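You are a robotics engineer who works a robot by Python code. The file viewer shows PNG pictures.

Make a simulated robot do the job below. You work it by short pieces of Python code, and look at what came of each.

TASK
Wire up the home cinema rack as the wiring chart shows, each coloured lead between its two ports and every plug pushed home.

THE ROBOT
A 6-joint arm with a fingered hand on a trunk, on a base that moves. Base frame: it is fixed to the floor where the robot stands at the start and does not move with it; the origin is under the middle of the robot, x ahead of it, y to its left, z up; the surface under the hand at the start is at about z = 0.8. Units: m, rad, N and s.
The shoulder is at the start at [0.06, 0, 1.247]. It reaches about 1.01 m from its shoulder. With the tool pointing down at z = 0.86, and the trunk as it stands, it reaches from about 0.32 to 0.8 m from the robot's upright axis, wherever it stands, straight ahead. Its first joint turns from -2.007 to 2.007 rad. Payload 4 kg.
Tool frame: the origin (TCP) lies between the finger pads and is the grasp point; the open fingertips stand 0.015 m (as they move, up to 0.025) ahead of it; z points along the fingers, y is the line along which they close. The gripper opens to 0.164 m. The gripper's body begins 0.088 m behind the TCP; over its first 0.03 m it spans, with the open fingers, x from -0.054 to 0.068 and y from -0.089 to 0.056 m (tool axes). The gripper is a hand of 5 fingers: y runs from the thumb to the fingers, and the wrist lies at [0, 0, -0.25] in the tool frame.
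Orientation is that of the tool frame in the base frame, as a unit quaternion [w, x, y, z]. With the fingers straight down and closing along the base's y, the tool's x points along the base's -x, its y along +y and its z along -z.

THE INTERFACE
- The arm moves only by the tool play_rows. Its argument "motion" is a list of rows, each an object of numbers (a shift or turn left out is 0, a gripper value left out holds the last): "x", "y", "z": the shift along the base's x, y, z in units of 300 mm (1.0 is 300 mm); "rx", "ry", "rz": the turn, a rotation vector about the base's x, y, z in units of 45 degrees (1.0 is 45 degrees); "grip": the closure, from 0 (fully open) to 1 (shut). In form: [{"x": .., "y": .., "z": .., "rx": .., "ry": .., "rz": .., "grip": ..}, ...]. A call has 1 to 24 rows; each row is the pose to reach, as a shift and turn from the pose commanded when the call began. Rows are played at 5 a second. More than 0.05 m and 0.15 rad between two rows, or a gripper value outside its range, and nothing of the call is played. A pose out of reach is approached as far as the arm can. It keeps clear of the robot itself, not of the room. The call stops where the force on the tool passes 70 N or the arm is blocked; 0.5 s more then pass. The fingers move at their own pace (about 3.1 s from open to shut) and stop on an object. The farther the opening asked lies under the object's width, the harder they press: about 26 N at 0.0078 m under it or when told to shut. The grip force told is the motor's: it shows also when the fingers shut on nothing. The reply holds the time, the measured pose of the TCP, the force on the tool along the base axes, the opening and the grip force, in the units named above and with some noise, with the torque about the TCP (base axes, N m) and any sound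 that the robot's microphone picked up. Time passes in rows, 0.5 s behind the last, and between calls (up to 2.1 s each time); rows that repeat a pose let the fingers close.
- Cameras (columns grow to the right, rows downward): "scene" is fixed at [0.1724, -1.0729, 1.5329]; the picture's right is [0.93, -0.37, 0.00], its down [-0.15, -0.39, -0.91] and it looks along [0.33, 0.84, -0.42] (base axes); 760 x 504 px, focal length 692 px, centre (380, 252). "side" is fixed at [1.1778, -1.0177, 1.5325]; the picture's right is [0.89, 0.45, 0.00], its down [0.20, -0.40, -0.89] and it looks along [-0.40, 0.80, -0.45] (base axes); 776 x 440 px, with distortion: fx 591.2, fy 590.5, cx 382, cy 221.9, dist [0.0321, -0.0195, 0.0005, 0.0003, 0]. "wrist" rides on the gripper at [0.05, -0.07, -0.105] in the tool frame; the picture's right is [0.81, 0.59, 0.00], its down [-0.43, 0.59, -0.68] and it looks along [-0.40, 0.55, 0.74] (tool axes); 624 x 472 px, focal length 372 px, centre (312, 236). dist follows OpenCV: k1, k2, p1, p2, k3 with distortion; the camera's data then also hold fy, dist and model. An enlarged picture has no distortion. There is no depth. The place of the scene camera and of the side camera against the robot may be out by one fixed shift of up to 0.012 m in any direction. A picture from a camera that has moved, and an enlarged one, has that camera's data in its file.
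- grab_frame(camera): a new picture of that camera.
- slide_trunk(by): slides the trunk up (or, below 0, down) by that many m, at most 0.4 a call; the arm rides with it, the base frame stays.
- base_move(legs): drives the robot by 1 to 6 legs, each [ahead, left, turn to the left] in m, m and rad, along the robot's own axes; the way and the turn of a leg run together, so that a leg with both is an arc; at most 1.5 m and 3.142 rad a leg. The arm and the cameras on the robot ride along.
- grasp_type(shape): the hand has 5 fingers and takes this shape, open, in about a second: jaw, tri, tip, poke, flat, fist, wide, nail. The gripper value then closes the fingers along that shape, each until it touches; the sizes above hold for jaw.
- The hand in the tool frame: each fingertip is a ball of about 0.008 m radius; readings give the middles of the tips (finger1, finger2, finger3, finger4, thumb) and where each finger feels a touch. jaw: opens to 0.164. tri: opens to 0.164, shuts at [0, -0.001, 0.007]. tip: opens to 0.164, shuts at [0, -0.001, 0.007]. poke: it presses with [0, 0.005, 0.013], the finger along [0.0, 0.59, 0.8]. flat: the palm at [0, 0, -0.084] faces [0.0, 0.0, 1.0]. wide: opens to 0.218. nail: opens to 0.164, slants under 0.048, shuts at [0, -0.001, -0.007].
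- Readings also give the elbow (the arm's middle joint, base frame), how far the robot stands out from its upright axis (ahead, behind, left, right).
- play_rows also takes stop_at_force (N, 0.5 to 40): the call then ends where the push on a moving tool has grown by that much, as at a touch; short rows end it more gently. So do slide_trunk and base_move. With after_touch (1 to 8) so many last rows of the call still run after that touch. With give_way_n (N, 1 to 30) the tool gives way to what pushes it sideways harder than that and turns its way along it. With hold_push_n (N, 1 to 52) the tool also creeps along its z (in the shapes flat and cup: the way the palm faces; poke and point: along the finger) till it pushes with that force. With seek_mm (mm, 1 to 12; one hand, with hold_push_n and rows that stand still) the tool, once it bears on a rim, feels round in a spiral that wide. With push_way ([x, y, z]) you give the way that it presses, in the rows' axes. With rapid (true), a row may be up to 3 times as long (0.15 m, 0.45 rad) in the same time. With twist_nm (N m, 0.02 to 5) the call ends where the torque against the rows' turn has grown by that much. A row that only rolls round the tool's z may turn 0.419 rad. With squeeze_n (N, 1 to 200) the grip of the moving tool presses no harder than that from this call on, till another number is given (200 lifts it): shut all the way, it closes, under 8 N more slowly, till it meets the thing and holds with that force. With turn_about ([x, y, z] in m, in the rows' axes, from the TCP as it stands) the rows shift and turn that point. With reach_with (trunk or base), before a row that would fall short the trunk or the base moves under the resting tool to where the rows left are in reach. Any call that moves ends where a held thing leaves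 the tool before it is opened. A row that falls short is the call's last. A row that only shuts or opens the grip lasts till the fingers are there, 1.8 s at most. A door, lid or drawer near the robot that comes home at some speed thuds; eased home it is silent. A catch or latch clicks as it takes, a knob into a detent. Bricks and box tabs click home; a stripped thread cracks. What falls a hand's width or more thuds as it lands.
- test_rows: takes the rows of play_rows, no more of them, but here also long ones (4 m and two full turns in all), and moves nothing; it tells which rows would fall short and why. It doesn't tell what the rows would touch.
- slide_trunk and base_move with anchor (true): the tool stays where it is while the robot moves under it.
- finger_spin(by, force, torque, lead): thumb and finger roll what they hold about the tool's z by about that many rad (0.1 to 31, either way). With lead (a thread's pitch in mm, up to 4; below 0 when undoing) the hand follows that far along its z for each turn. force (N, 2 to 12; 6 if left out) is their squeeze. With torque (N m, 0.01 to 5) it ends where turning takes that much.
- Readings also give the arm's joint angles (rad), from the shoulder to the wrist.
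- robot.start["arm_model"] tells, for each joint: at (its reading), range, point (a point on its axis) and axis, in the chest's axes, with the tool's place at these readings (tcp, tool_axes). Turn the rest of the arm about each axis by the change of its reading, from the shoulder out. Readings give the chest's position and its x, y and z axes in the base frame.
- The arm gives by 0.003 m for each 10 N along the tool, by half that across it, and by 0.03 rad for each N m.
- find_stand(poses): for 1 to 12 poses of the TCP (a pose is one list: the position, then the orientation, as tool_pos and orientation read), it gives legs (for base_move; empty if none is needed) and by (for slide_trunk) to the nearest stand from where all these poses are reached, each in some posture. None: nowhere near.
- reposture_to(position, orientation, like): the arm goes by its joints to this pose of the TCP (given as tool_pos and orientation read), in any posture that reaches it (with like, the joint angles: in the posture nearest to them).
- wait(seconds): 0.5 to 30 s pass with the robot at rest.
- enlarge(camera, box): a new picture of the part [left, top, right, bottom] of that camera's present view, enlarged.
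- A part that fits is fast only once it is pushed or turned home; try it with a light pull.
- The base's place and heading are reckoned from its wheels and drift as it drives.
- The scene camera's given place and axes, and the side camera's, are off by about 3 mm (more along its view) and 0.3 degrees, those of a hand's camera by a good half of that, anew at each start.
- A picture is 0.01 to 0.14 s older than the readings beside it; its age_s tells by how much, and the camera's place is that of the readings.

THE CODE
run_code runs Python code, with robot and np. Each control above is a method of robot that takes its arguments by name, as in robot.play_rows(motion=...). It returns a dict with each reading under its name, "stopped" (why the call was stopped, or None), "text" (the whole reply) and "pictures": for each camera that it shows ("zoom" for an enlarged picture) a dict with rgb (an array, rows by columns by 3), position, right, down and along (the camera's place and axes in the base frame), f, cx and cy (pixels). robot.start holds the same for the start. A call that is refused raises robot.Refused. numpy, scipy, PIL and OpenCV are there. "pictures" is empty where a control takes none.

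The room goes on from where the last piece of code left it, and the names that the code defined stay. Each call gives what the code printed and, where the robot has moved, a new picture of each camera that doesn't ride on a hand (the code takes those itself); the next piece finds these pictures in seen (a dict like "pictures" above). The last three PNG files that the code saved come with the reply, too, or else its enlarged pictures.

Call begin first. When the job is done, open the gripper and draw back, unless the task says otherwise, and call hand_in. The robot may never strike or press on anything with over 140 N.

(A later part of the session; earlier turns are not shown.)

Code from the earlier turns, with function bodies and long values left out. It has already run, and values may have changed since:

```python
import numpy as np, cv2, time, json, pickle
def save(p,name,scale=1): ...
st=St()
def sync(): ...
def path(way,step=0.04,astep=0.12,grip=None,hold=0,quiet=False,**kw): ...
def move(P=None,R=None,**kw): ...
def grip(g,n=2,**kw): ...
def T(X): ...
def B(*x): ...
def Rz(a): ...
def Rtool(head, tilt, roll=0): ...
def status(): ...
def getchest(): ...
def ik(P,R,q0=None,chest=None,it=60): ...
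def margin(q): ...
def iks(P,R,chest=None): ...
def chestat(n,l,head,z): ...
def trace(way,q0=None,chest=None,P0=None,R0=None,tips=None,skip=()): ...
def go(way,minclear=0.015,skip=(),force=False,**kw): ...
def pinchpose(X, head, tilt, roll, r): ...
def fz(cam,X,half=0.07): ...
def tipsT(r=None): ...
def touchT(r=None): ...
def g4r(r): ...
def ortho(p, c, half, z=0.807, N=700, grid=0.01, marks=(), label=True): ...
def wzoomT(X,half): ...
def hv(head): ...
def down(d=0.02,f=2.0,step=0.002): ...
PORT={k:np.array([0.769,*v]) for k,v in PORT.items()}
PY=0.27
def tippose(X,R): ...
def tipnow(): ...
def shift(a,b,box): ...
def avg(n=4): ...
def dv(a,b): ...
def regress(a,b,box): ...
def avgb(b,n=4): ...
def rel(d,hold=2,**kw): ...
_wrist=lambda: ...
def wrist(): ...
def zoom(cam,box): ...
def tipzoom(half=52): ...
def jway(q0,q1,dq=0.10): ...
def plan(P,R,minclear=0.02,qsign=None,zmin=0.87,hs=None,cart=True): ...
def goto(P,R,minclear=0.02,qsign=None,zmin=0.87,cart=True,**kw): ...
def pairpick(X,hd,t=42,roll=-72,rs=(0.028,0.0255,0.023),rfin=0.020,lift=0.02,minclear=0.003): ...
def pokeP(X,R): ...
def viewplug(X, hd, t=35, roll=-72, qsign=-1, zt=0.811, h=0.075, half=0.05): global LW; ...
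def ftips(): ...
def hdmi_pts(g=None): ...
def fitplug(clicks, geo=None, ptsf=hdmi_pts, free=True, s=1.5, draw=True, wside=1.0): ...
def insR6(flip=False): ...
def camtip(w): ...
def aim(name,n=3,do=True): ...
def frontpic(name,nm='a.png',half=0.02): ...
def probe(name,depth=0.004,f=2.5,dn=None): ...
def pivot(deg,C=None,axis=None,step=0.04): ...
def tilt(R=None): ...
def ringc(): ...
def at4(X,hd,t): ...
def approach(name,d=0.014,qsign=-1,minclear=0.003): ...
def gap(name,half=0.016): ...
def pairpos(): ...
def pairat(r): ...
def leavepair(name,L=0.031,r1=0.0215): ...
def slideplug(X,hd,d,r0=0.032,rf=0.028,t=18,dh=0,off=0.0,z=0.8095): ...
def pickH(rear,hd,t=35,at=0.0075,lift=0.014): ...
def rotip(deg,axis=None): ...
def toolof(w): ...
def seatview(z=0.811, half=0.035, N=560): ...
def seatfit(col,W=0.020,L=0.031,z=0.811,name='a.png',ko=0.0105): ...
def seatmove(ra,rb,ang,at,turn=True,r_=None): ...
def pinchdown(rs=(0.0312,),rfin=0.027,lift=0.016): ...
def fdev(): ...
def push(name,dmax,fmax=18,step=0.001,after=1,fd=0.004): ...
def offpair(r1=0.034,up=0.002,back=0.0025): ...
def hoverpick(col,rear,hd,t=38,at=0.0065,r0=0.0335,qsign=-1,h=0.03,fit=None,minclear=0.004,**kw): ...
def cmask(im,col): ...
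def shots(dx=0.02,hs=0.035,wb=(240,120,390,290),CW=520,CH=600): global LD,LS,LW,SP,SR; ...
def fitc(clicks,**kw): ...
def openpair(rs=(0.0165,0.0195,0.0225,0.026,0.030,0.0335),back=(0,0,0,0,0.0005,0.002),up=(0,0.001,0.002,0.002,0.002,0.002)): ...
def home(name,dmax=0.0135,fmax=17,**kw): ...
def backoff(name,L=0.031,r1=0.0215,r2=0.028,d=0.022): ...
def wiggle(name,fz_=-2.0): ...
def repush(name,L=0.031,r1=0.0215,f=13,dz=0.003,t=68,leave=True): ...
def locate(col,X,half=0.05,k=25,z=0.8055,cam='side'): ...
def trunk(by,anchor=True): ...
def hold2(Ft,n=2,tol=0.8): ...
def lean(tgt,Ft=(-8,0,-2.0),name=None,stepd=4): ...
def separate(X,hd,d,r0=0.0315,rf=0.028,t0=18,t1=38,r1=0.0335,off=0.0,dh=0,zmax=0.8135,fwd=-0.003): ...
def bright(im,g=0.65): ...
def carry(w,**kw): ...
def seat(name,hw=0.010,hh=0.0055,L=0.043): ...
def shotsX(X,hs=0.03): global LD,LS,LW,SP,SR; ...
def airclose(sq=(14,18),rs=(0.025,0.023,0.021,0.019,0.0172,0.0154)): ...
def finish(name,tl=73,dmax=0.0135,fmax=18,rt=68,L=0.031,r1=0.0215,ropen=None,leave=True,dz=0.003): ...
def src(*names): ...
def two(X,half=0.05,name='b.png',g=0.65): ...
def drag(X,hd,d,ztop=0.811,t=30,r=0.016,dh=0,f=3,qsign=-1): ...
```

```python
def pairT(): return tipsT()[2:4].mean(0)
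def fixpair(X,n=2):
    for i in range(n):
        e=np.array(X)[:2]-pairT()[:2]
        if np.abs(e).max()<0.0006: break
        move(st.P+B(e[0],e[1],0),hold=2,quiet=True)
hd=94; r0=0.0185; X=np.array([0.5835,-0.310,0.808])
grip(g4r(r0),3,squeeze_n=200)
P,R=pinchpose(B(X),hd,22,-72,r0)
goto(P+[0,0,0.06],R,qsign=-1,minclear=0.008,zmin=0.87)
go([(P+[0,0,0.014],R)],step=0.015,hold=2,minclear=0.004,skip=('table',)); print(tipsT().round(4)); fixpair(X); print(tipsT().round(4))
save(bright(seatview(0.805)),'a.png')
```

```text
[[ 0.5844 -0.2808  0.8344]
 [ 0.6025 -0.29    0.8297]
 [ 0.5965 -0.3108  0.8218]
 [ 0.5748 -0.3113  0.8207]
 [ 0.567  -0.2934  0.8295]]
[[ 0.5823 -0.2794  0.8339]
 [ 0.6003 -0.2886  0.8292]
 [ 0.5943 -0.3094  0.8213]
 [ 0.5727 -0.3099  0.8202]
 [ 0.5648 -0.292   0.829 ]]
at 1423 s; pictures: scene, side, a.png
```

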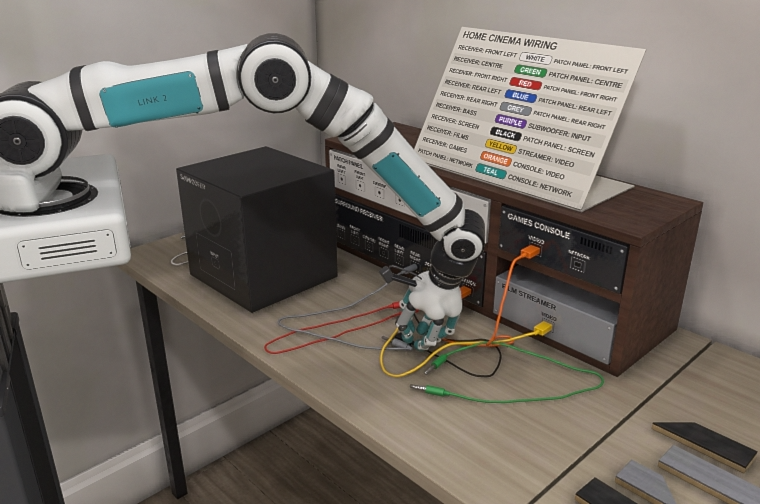

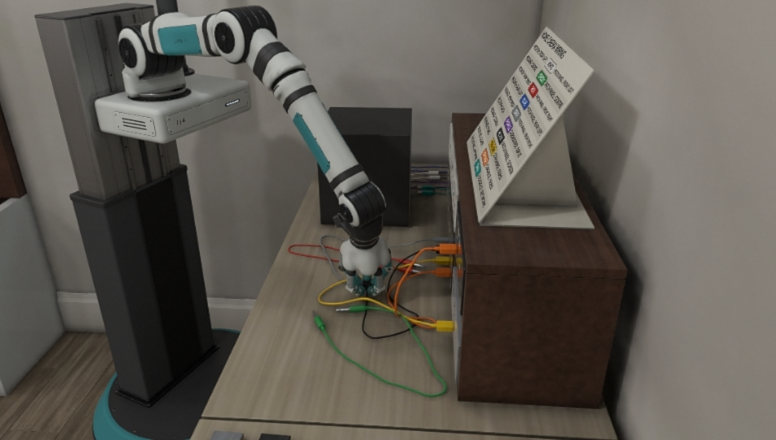

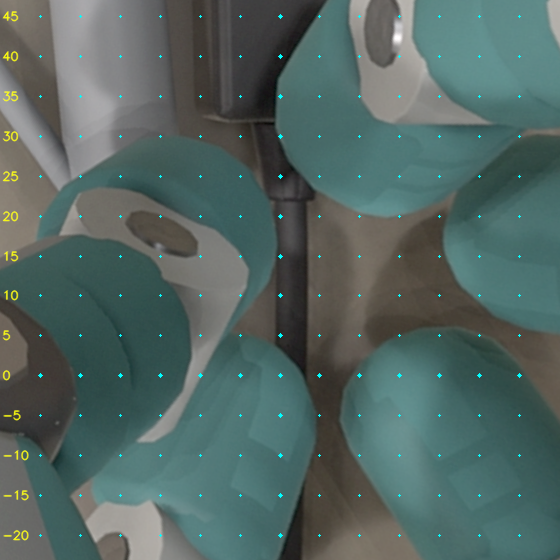

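```python
X=np.array([0.5845,-0.310,0.808])
w=[pinchpose(B(X+[0,0,0.014]),hd,t,-72,r0) for t in (30,38,45)]
print(trace(w,skip=('table',)))
go(w,step=0.01,astep=0.06,hold=2,minclear=0.004,skip=('table',)); fixpair(X)
r=down(0.018,2.0,0.002); print(tipsT().round(4),touchT())
if tipsT()[2:4,2].max()<0.8115:
    move(st.P+[0,0,0.0008],quiet=True)
    r=move(st.P+B(hv(hd))*0.0225,step=0.003,hold=2,quiet=True); print(pairT(),touchT(),T(r['mean force']).round(1))
    r=grip(g4r(0.0135),3); print(r['opening'],r['grip_force'],touchT())
two((0.585,-0.28,0.81),0.05)
```

```text
{'q': array([ 0.32,  1.65,  0.  ,  0.51, -2.61, -1.59,  2.52]), 'margin': -0.17, 'maxstep': 0.11, 'err': 0.0, 'clear': {}}
Traceback (most recent call last):
  File "code186", line 4, in <module>
    go(w,step=0.01,astep=0.06,hold=2,minclear=0.004,skip=('table',)); fixpair(X)
    ~~^^^^^^^^^^^^^^^^^^^^^^^^^^^^^^^^^^^^^^^^^^^^^^^^^^^^^^^^^^^^^^
Exception: bad path {'q': array([ 0.32,  1.65,  0.  ,  0.51, -2.61, -1.59,  2.52]), 'margin': -0.17, 'maxstep': 0.11, 'err': 0.0, 'clear': {}}
at 1423 s; pictures: none, as the robot has not moved
```

```python
print(st.r['joint angles'],[j['range'] for j in robot.start['arm_model']['joints']] if 'joints' in robot.start['arm_model'] else robot.start['arm_model'].keys())
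c0=getchest(); print(c0)
for z in (1.05,1.12,1.2,1.27):
    ch=chestat(0.002,0,-22,z); o=[]
    for h_,t in ((94,38),(94,45),(80,45),(70,45)):
        P,R=pinchpose(B(X),h_,t,-72,r0); s=iks(P,R,ch)
        o.append([(round(margin(q),2),int(np.sign(q[5]))) for q in s])
    print(z,o)
```

```text
[0.222, 1.265, 0.0, 1.154, -2.786, -0.993, 2.546] dict_keys(['at', 'range', 'point', 'axis', 'slides', 'tcp', 'tool_axes'])
(array([0.0028, 0.0008, 1.2737]), array([[ 1.    ,  0.    ,  0.0023],
       [ 0.    ,  1.    ,  0.0003],
       [-0.0023, -0.0003,  1.    ]]))
Traceback (most recent call last):
  File "code187", line 7, in <module>
    o.append([(round(margin(q),2),int(np.sign(q[5]))) for q in s])
                     ~~~~~~^^^
TypeError: tuple indices must be integers or slices, not list
at 1423 s; pictures: none, as the robot has not moved
```

```python
print(robot.start['arm_model']['range'])
print(iks(st.P,st.R)); print(chestat(0.002,0,-22,1.27))
for z in (1.05,1.12,1.2,1.27):
    ch=chestat(0.002,0,-22,z); o=[]
    for h_,t in ((94,38),(94,45),(80,45),(70,45)):
        P,R=pinchpose(B(X),h_,t,-72,r0); q,e=ik(P,R,np.array(st.r['joint angles']),ch)
        o.append((round(margin(q),2),round(float(np.max(e)),4)))
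    print(z,o,q.round(2))
```

```text
[[-1.95477, 1.95477], [-0.31416, 2.70526], [0.0, 0.0], [0.03491, 2.56563], [-2.86234, 2.86234], [-1.41372, 1.41372], [-3.00197, 3.00197]]
[(0.41, array([ 0.22,  1.27,  0.  ,  1.15,  0.35,  1.  , -0.59])), (0.07, array([ 0.22,  1.27,  0.  ,  1.15, -2.79, -1.  ,  2.55]))]
(array([0.0019, 0.0007, 1.27  ]), array([[1., 0., 0.],
       [0., 1., 0.],
       [0., 0., 1.]]))
1.05 [(-0.11, 0.0), (-0.24, 0.0), (-0.06, 0.0), (0.07, 0.0)] [ 0.38  0.95  0.    1.3  -2.42 -1.34  2.71]
1.12 [(-0.03, 0.0), (-0.18, 0.0), (0.0, 0.0), (0.13, 0.0)] [ 0.38  1.08  0.    1.26 -2.4  -1.28  2.65]
1.2 [(0.02, 0.0), (-0.15, 0.0), (0.05, 0.0), (0.18, 0.0)] [ 0.38  1.25  0.    1.15 -2.39 -1.23  2.6 ]
1.27 [(0.03, 0.0), (-0.2, 0.0), (0.06, 0.0), (0.2, 0.0)] [ 0.38  1.43  0.    1.   -2.38 -1.21  2.58]
at 1423 s; pictures: none, as the robot has not moved
```

```python
w=[pinchpose(B(X+[0,0,0.014]),h_,t,-72,r0) for h_,t in ((88,30),(83,38),(80,45))]
go(w,step=0.01,astep=0.06,hold=2,minclear=0.004,skip=('table',)); fixpair(X)
r=down(0.018,2.0,0.002); print(tipsT().round(4),touchT())
if tipsT()[2:4,2].max()<0.8115:
    move(st.P+[0,0,0.0008],quiet=True)
    r=move(st.P+B(hv(94))*0.021,step=0.003,hold=2,quiet=True); print(pairT(),touchT(),T(r['mean force']).round(1))
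    r=grip(g4r(0.0135),3); print(r['opening'],r['grip_force'],touchT())
two((0.585,-0.28,0.81),0.05)
```

```text
[[ 0.5899 -0.2875  0.8326]
 [ 0.6056 -0.2982  0.8242]
 [ 0.5956 -0.3122  0.809 ]
 [ 0.5744 -0.308   0.8104]
 [ 0.5704 -0.2927  0.8236]] {4: [0.5747, -0.3081, 0.8004]}
[ 0.5841 -0.2895  0.81  ] {} [-0.2  0.  -0.2]
  > ['stopped in row 3: the held thing left the tool; the commanded pose is now the measured one']
0.0129 11.7 {}
at 1433 s; pictures: scene, side, b.png
```

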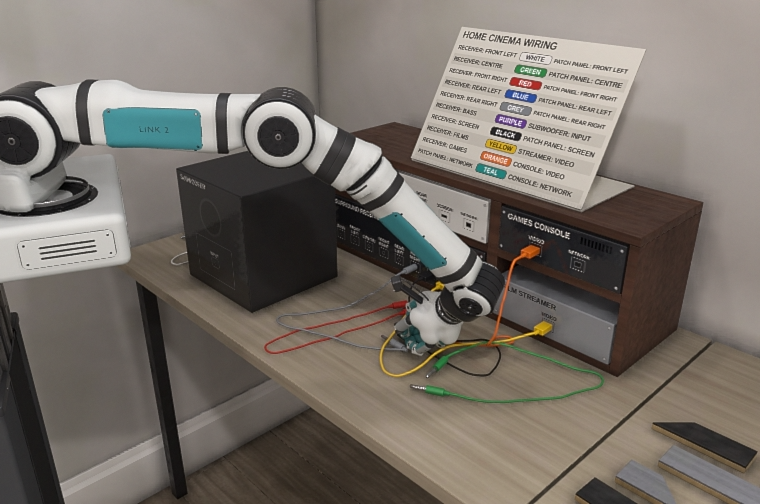

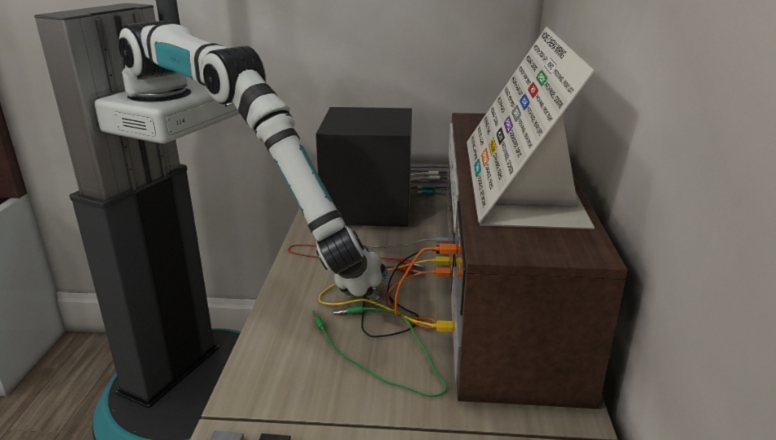

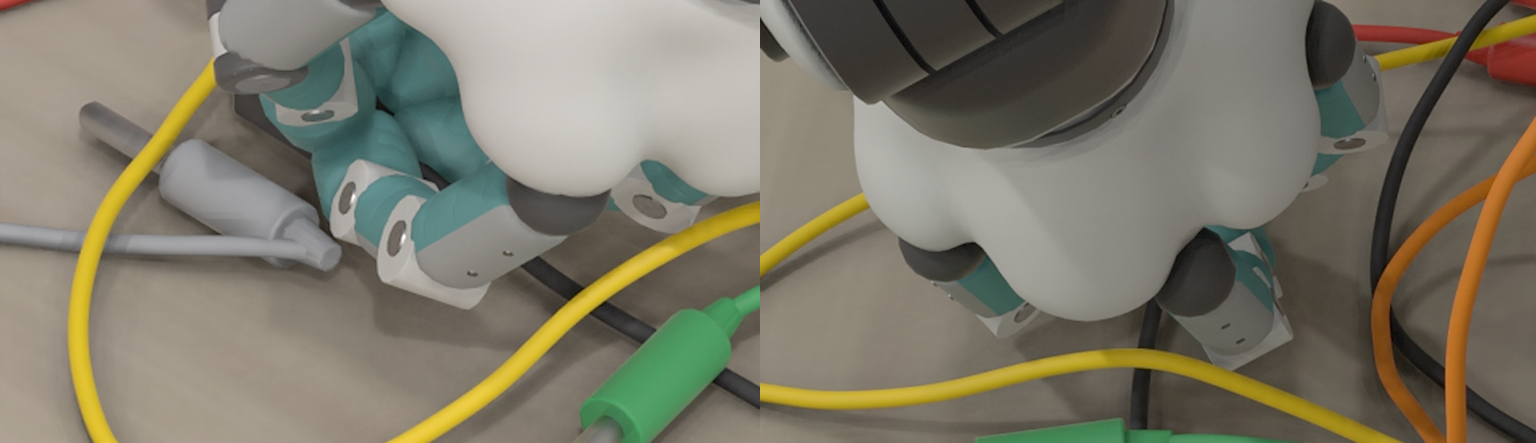

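```python
sync(); grip(g4r(0.019),2,squeeze_n=200)
go([(st.P+[0,0,0.03],st.R)],step=0.008,minclear=0.002,skip=('table',)); print(touchT())
grip(g4r(0.0335),2)
P,R=pinchpose(B(0.583,-0.275,0.808+0.035),88,36,-72,0.0335)
go([(P,R)],step=0.01,astep=0.06,hold=2,minclear=0.004,skip=('table',))
LW=wzoomT((0.575,-0.265,0.811),0.06)
save(np.hstack([bright(seatview()),bright(ortho(LW,(0.575,-0.265),0.05,z=0.811,N=560))]),'a.png')
two((0.585,-0.28,0.81),0.05)
```

```text
{}
at 1438 s; pictures: scene, side, a.png, b.png
```

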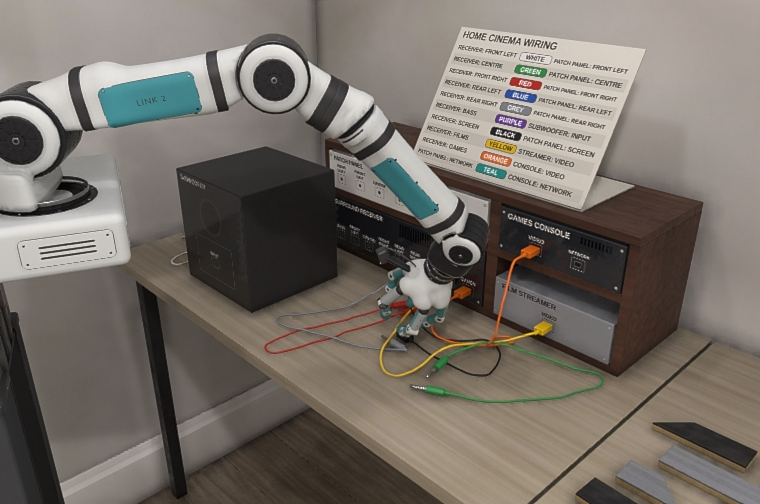

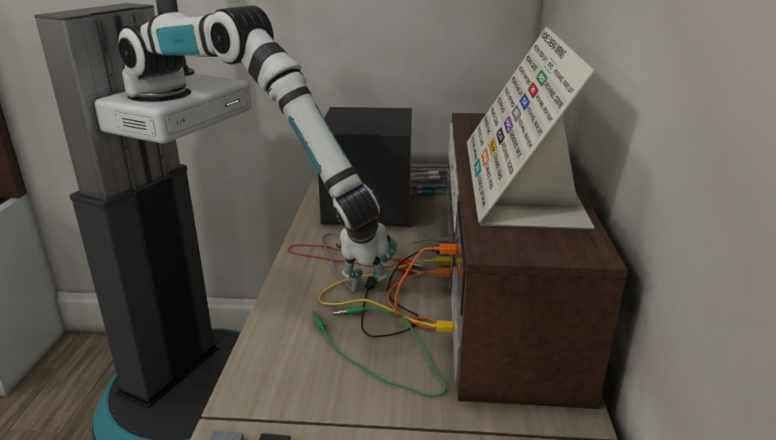

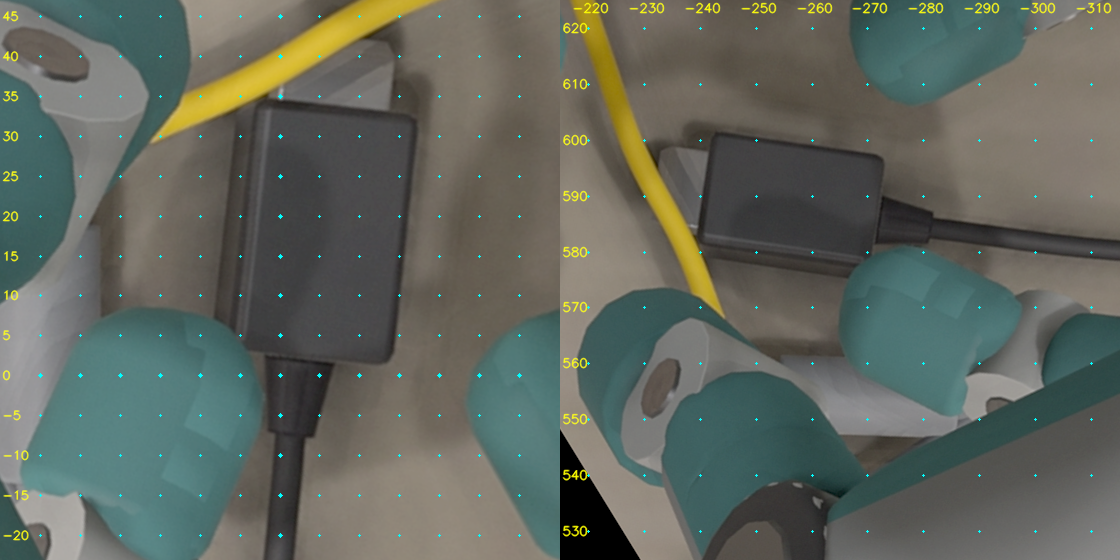

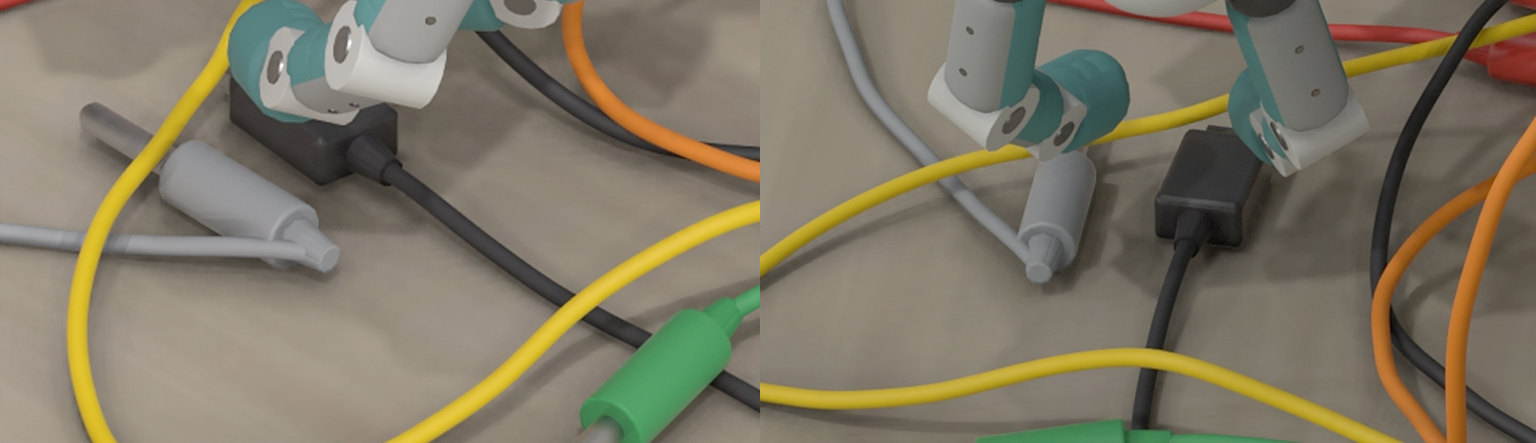

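```python
seatmove(0.0023,-0.0045,-6,0.0075)
go([(st.P+[0,0,-0.022],st.R)],step=0.008,hold=2,minclear=0.004,skip=('table',))
save(bright(seatview()),'a.png'); print(tipsT().round(4))
```

```text
[[ 0.5961 -0.2156  0.8562]
 [ 0.624  -0.2397  0.8426]
 [ 0.6072 -0.2678  0.8199]
 [ 0.5691 -0.262   0.8206]
 [ 0.5611 -0.23    0.8426]]
at 1441 s; pictures: scene, side, a.png
```

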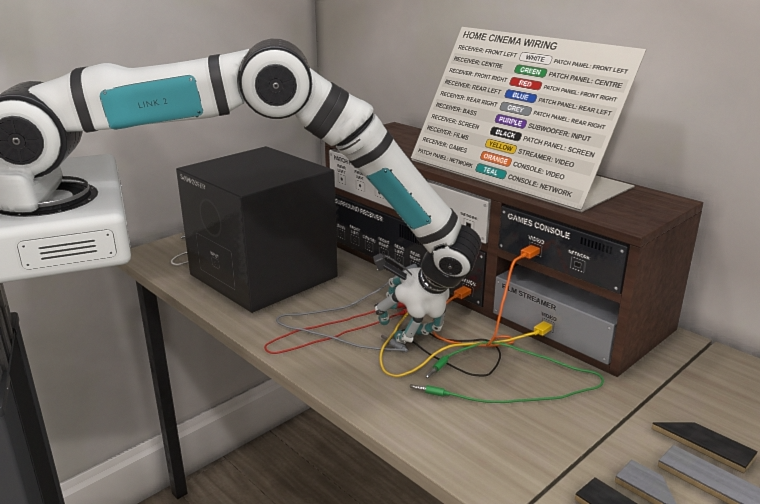

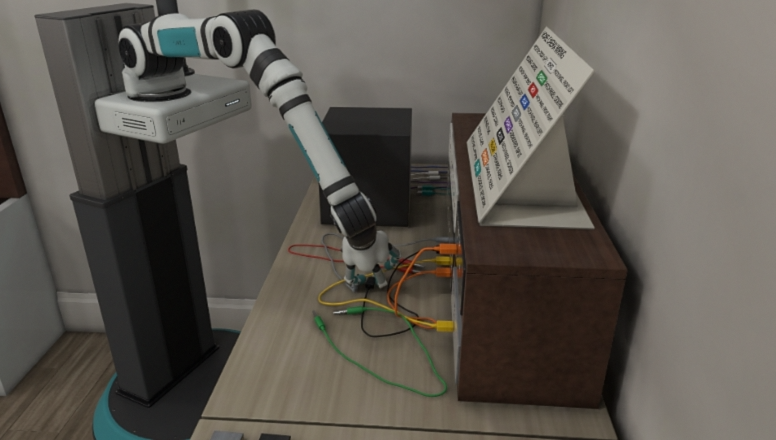

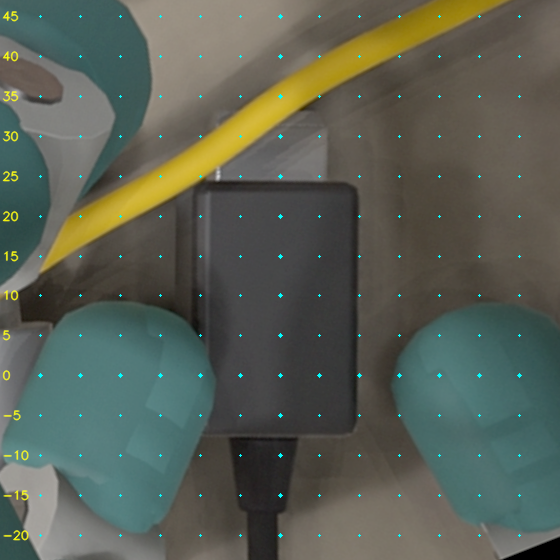

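```python
pinchdown(lift=0)
move(st.P+[0,0,0.002],quiet=True)
move(st.P-B(hv(82))*0.014+B(0.004,0,0),step=0.004,quiet=True); print(touchT())
move(st.P+[0,0,0.014],step=0.004,hold=2,quiet=True); tt=touchT(); print(tt)
if 3 in tt and 4 in tt: airclose()
two(T(st.P),0.06,'a.png')
```

```text
down [0.8184 0.8187] {4: [0.5533, -0.2796, 0.8151]}
Traceback (most recent call last):
  File "code192", line 1, in <module>
    pinchdown(lift=0)
    ~~~~~~~~~^^^^^^^^
  File "code132", line 35, in pinchdown
    if z.max()>0.8125: move(st.P+[0,0,0.02]); raise Exception('tips high')
                                              ^^^^^^^^^^^^^^^^^^^^^^^^^^^^
Exception: tips high
at 1443 s; pictures: scene, side
```

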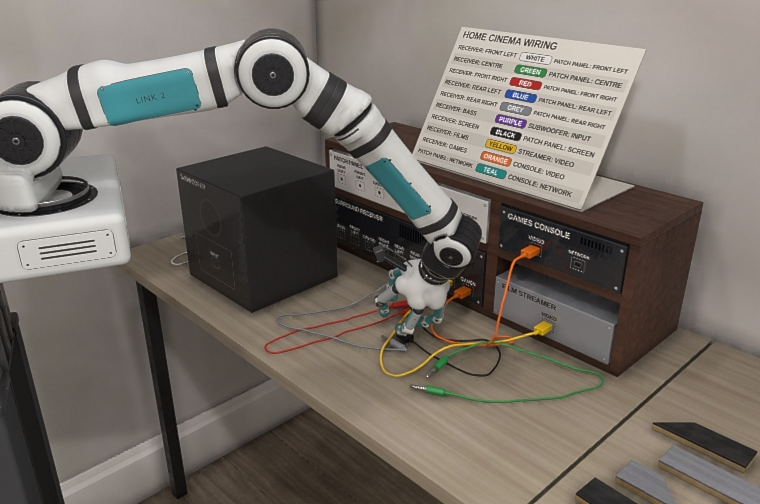

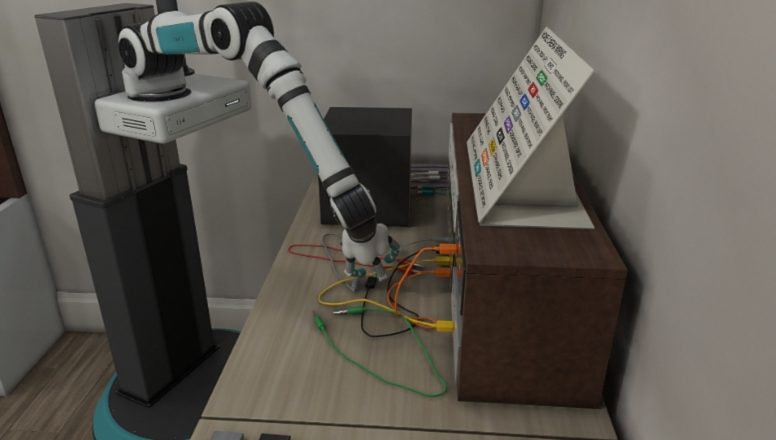

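```python
separate((0.5882,-0.2640),82,(0.014,-0.012),dh=-4)
print(tipsT().round(4))
```

```text
Traceback (most recent call last):
  File "code193", line 1, in <module>
    separate((0.5882,-0.2640),82,(0.014,-0.012),dh=-4)
    ~~~~~~~~^^^^^^^^^^^^^^^^^^^^^^^^^^^^^^^^^^^^^^^^^^
  File "code159", line 2, in separate
    X=np.array(X,float)+hv(hd+90)*off; st.pair=PAIR[-72]
      ~~~~~~~~~~~~~~~~~^~~~~~~~~~~~~~
ValueError: operands could not be broadcast together with shapes (2,) (3,)
at 1443 s; pictures: none, as the robot has not moved
```

```python
separate((0.5882,-0.2640,0.808),82,(0.014,-0.012),dh=-4)
print(tipsT().round(4))
```

```text
down [0.8095 0.8097] {4: [0.5572, -0.2767, 0.8137]}
{3: [0.6064, -0.2645, 0.7994], 4: [0.5779, -0.2612, 0.8004]}
{3: [0.6129, -0.2767, 0.8106], 4: [0.5903, -0.2721, 0.8096]}
{} [-0.1996 -0.2537 -0.35  ]
[[ 0.6113 -0.2327  0.8507]
 [ 0.6379 -0.2584  0.837 ]
 [ 0.6202 -0.2833  0.8143]
 [ 0.5819 -0.2743  0.8148]
 [ 0.5763 -0.244   0.8363]]
at 1454 s; pictures: scene, side, a.png
```

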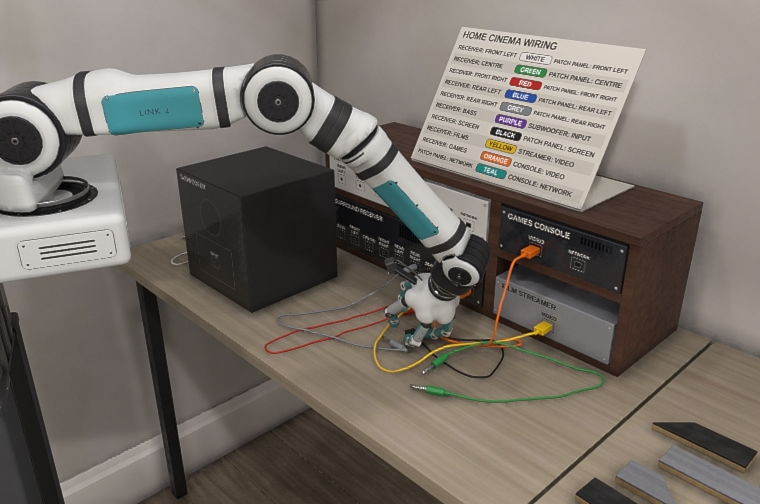

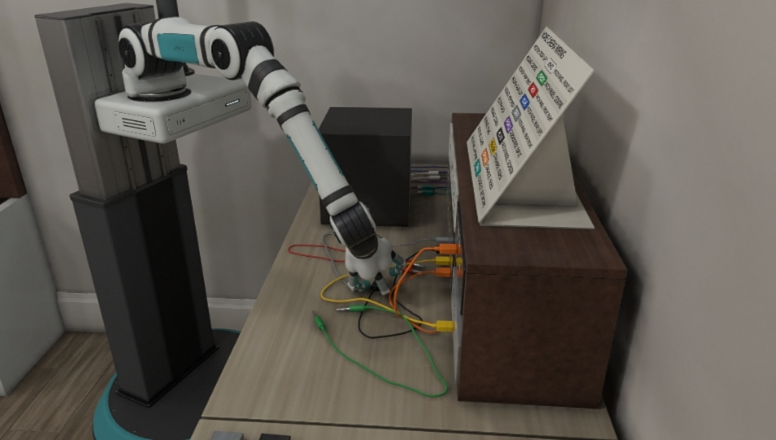

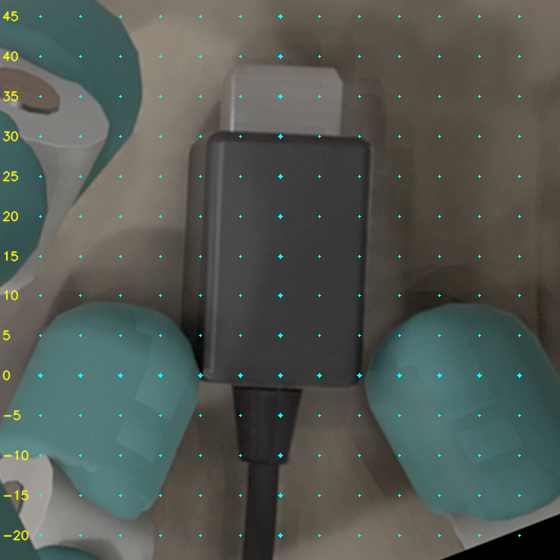

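```python
seatmove(-0.001,-0.0002,-2,0.0075)
pinchdown()
airclose()
two(T(st.P),0.06,'a.png')
```

```text
down [0.8089 0.8079] {3: [0.6186, -0.2811, 0.8], 4: [0.5809, -0.2721, 0.8007]}
lift {3: [0.6116, -0.2697, 0.827], 4: [0.5918, -0.2663, 0.8276]}
squeeze mode at 0.019 0.0243 7.8
14 0.0234 14.2 [2, 3, 4] [[6.8, -1.7, 0.4], [7.4, 10.8, 3.1], [-3.5, 17.0, 4.3], [-13.7, -12.8, 5.2], [0.2, -11.9, 2.5]] []
18 0.0228 12.1 [2, 3, 4] [[5.9, -2.3, -0.2], [8.4, 10.7, 2.3], [-2.4, 16.1, 3.8], [-13.7, -12.8, 5.2], [0.3, -12.2, 2.8]] []
0.0229 12.4 [2, 3, 4] [[5.9, -2.3, -0.2], [8.4, 10.7, 2.3], [-4.0, 17.0, 4.3], [-13.7, -12.8, 5.2], [0.3, -12.2, 2.8]]
at 1471 s; pictures: scene, side, b.png, a.png
```

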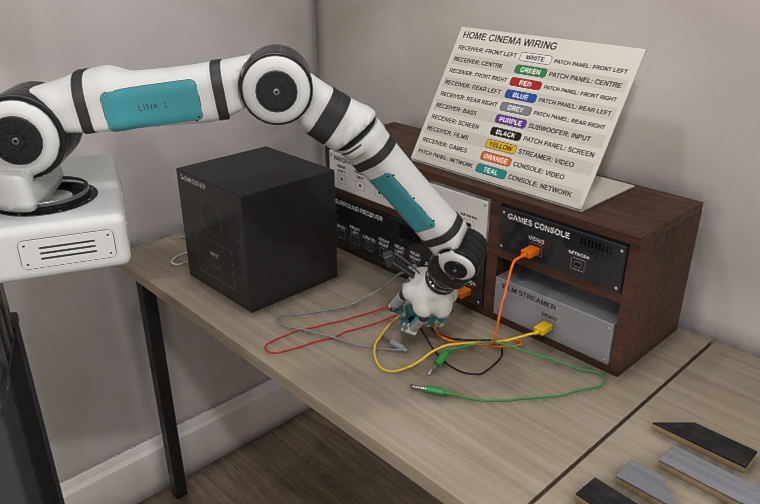

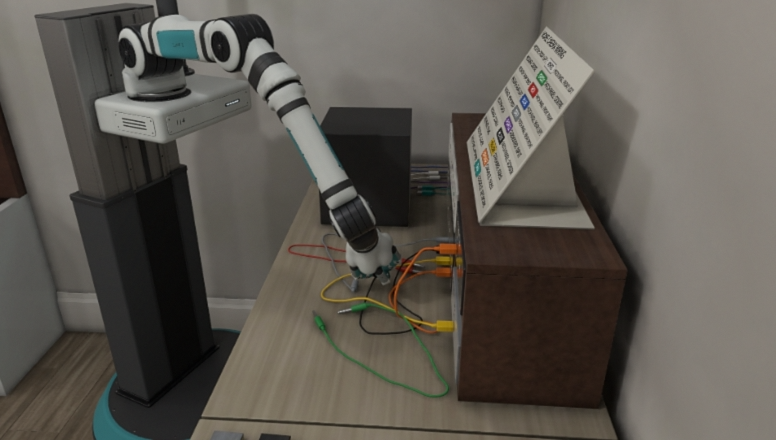

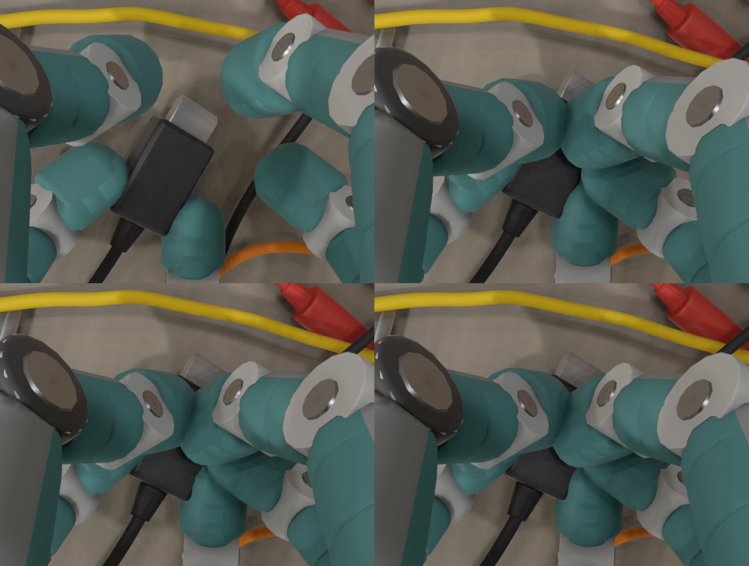

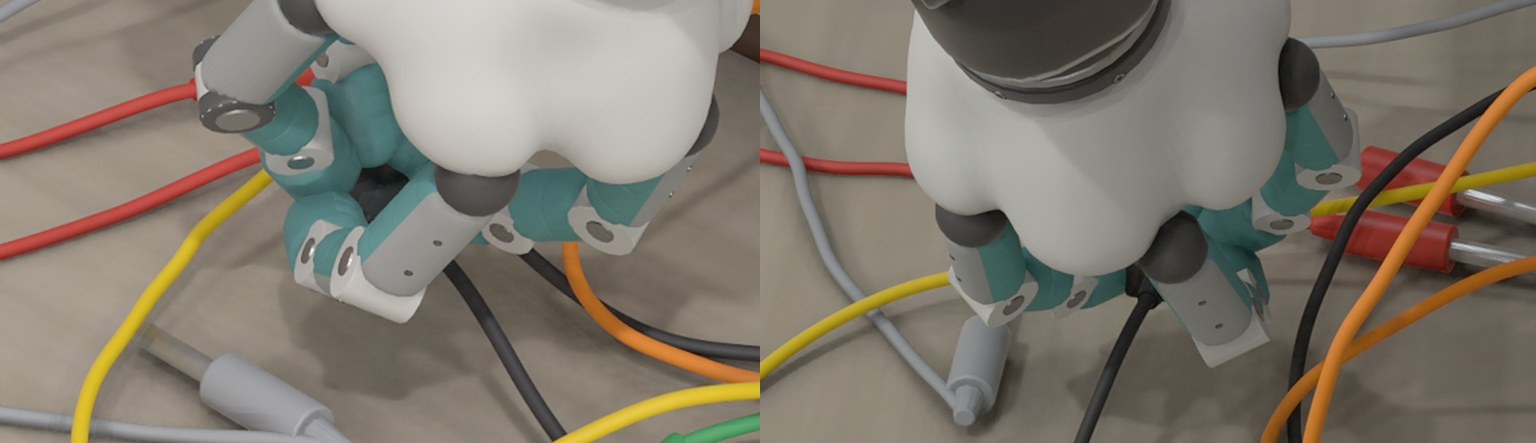

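```python
carry([(B(0.595,-0.21,0.86),Rtool(55,42,-72)),(B(0.60,-0.17,0.885),Rtool(20,50,-72)),(B(0.63,-0.19,0.93),Rtool(0,58,-72))],step=0.012,astep=0.07,hold=3,minclear=0.008)
print(touchT(),ftips(),st.r['force'])
shots(wb=(240,110,390,280))
```

```text
{2: [0.6359, -0.1993, 0.9297], 3: [0.6289, -0.2006, 0.922], 4: [0.6302, -0.1794, 0.9204]} [[5.2, -1.0, -0.4], [7.0, 10.3, 2.8], [-4.0, 17.0, 4.3], [-13.9, -12.5, 5.4], [-0.2, -11.3, 2.1]] [-1.3, 0.0, 0.0]
at 1478 s; pictures: scene, side, a.png
```

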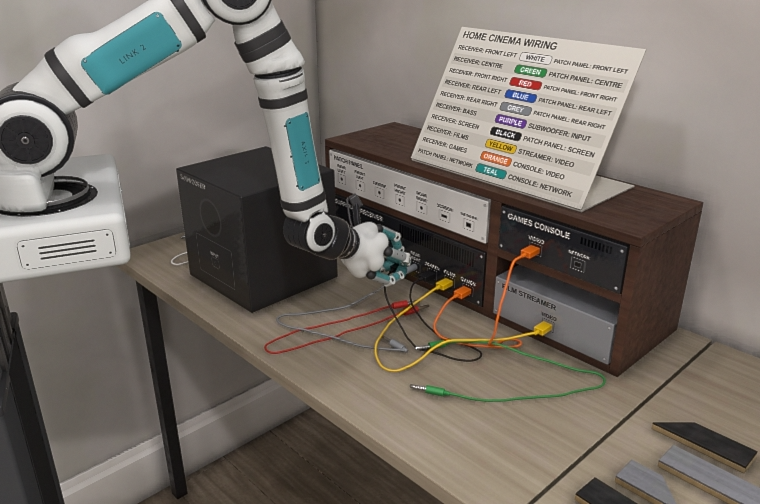

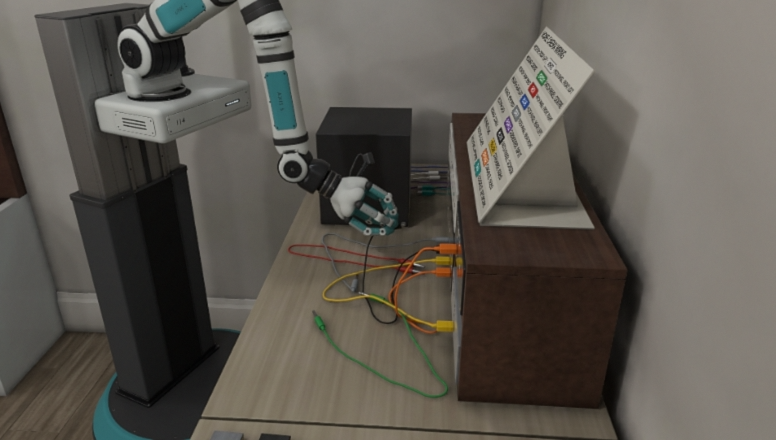

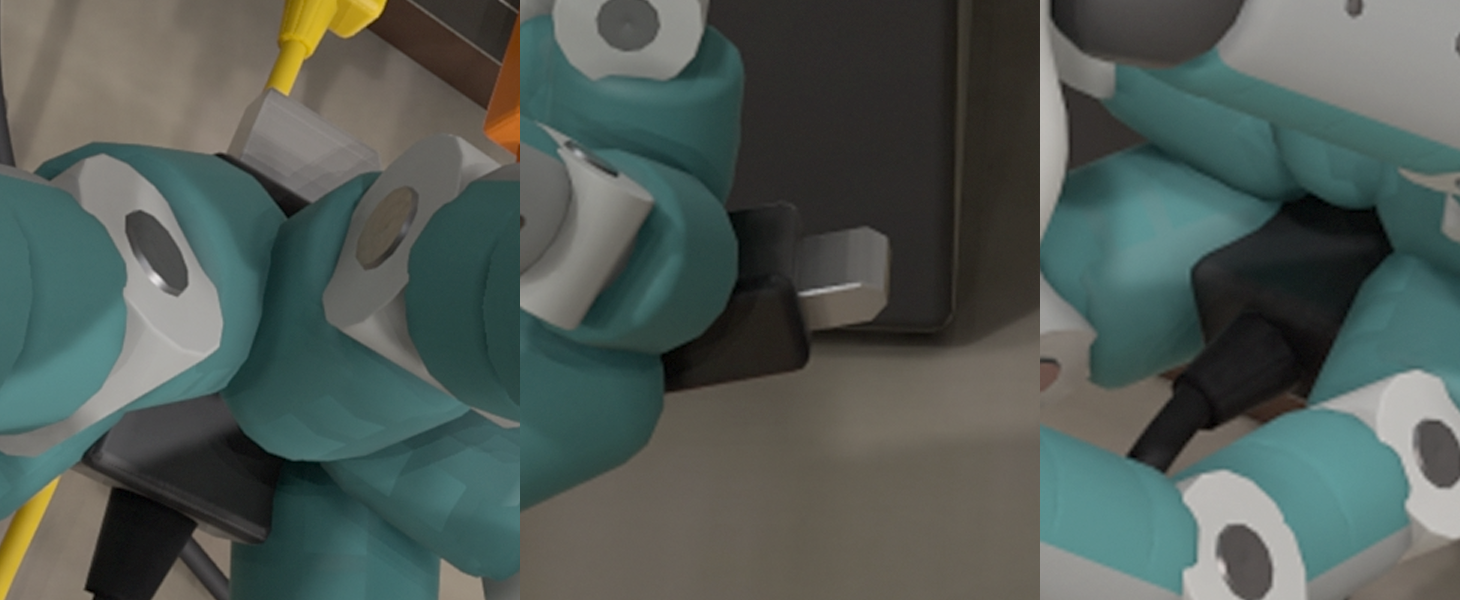

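```python
x=fitc({'w':{'tTL':(270,86),'bTL':(240,157),'rTL':(94,455),'rTR':(270,533),'tTL-tTR':(340,127)},
 'd':{'tTL':(882,225),'tTR':(884,282),'tBR':(886,316),'bTR':(800,294),'bBR':(808,331),'fTL':(794,201),'fTR':(794,275),'fBR':(812,367),'fBR-rBR':(668,392)},
 's':{'rTL':(1190,264),'e':(1190,405)}})
R=insR6(); print('tilt',tilt(R))
def reachchk(name,zs=(None,)):
    X=PORT[name]; R=insR6()
    for z in zs:
        c=getchest(); ch=c if z is None else (np.r_[c[0][:2],z],c[1]); o=[]
        for d in (0.034,-0.01):
            P,_=tippose(X-hv(PY)*d,R); o.append([(m,int(np.sign(q[5]))) for m,q in iks(P,R,ch)])
        print(z,o)
reachchk('pSCR',(None,1.35,1.44))
```

```text
tip T [ 0.6626 -0.188   0.9232] tool [ 0.0103 -0.0055  0.0313] ypr [  1.8 -11.6   0.1] sd [0.47 0.26 0.66] [1.  0.8 0.5]
geo [13.7  4.4  9.  20.  11.  31.  11. ] camshift [-0.5 -0.2 -0.2 -0.7] res 5.2 1.08
tilt 46.36790036537409
None [[(0.66, -1), (0.39, 1)], [(0.57, -1), (0.49, 1)]]
1.35 [[(0.73, -1), (0.24, 1)], [(0.77, -1), (0.3, 1)]]
1.44 [[(0.86, -1), (0.16, 1)], [(0.88, -1), (0.2, 1)]]
at 1478 s; pictures: none, as the robot has not moved
```

```python
approach('pSCR'); aim('pSCR',n=1); ok=probe('pSCR'); frontpic('pSCR'); print(ok,touchT())
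```

```text
tilt 46.4 tip [-13.7  -1.6  -0.3]
aim dn,dl,dz [[14.1, -0.5, -1.2]] score 0.71 size [27.78 21.65]
-3.0 [-0.5 -0.1 -0. ] [] | -2.0 [ 0.2 -0.4 -0.2] [] | -1.0 [ 0.1 -0.4 -0.5] [] | -0.0 [-0.6 -0.5  0.4] [] | 1.0 [-1.1  0.   0.4] [] | 2.0 [-3.1  0.6 -0.2] [] | blocked
False {2: [0.7435, -0.1999, 1.0008], 3: [0.7344, -0.2008, 0.995], 4: [0.736, -0.1809, 0.9928]}
at 1488 s; pictures: scene, side, a.png
```

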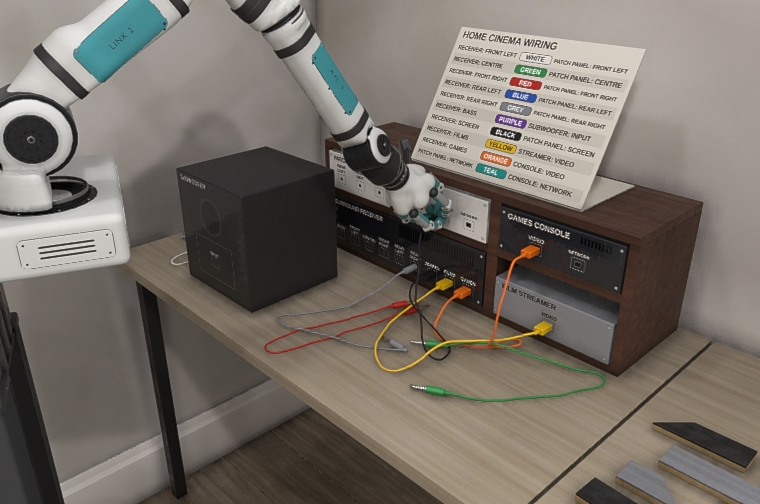

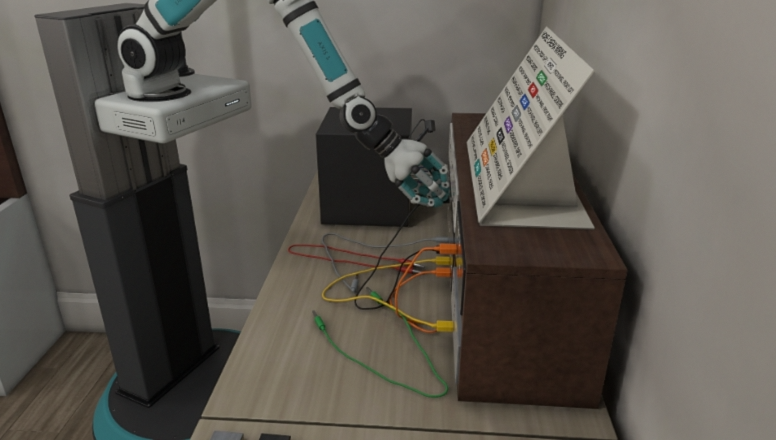

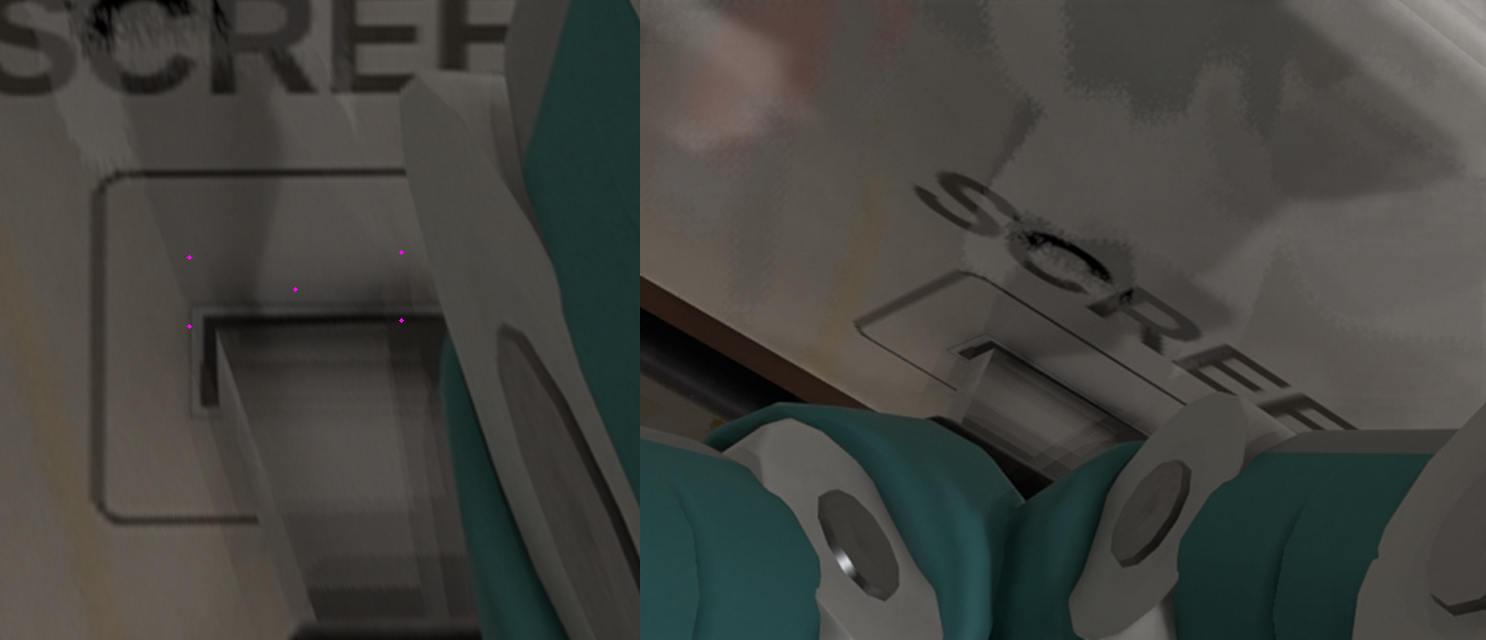

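```python
ok=push('pSCR',0.0135,fmax=18,after=2); print(ok,touchT()); save(gap('pSCR',0.025),'a.png')
```

```text
3.0/0.9 [-3.1, 0.7, 0.8] | 4.0/1.4 [-4.6, 0.7, 1.0] | 5.0/2.1 [-5.8, 0.0, 1.7] | 6.0/2.3 [-6.7, -0.3, 1.5] | 7.0/2.5 [-8.3, 0.4, 1.8] | 8.0/4.1 [-9.4, 0.1, 2.3] | 9.0/4.6 [-10.7, 0.5, 1.9] | 10.0/4.7 [-10.8, 0.5, 2.1] | 11.0/5.3 [-11.7, -0.4, 2.0] | 12.0/5.4 [-12.8, 0.5, 2.5] | 13.0/9.2 [-9.7, -0.4, 1.6]['heard: snap'] | 14.0/9.4 [-10.3, -0.1, 1.4] | 15.0/10.0 [-11.2, 0.3, 2.1]
True {3: [0.743, -0.2014, 0.995], 4: [0.7442, -0.181, 0.9939]}
at 1498 s; pictures: scene, side, a.png
```

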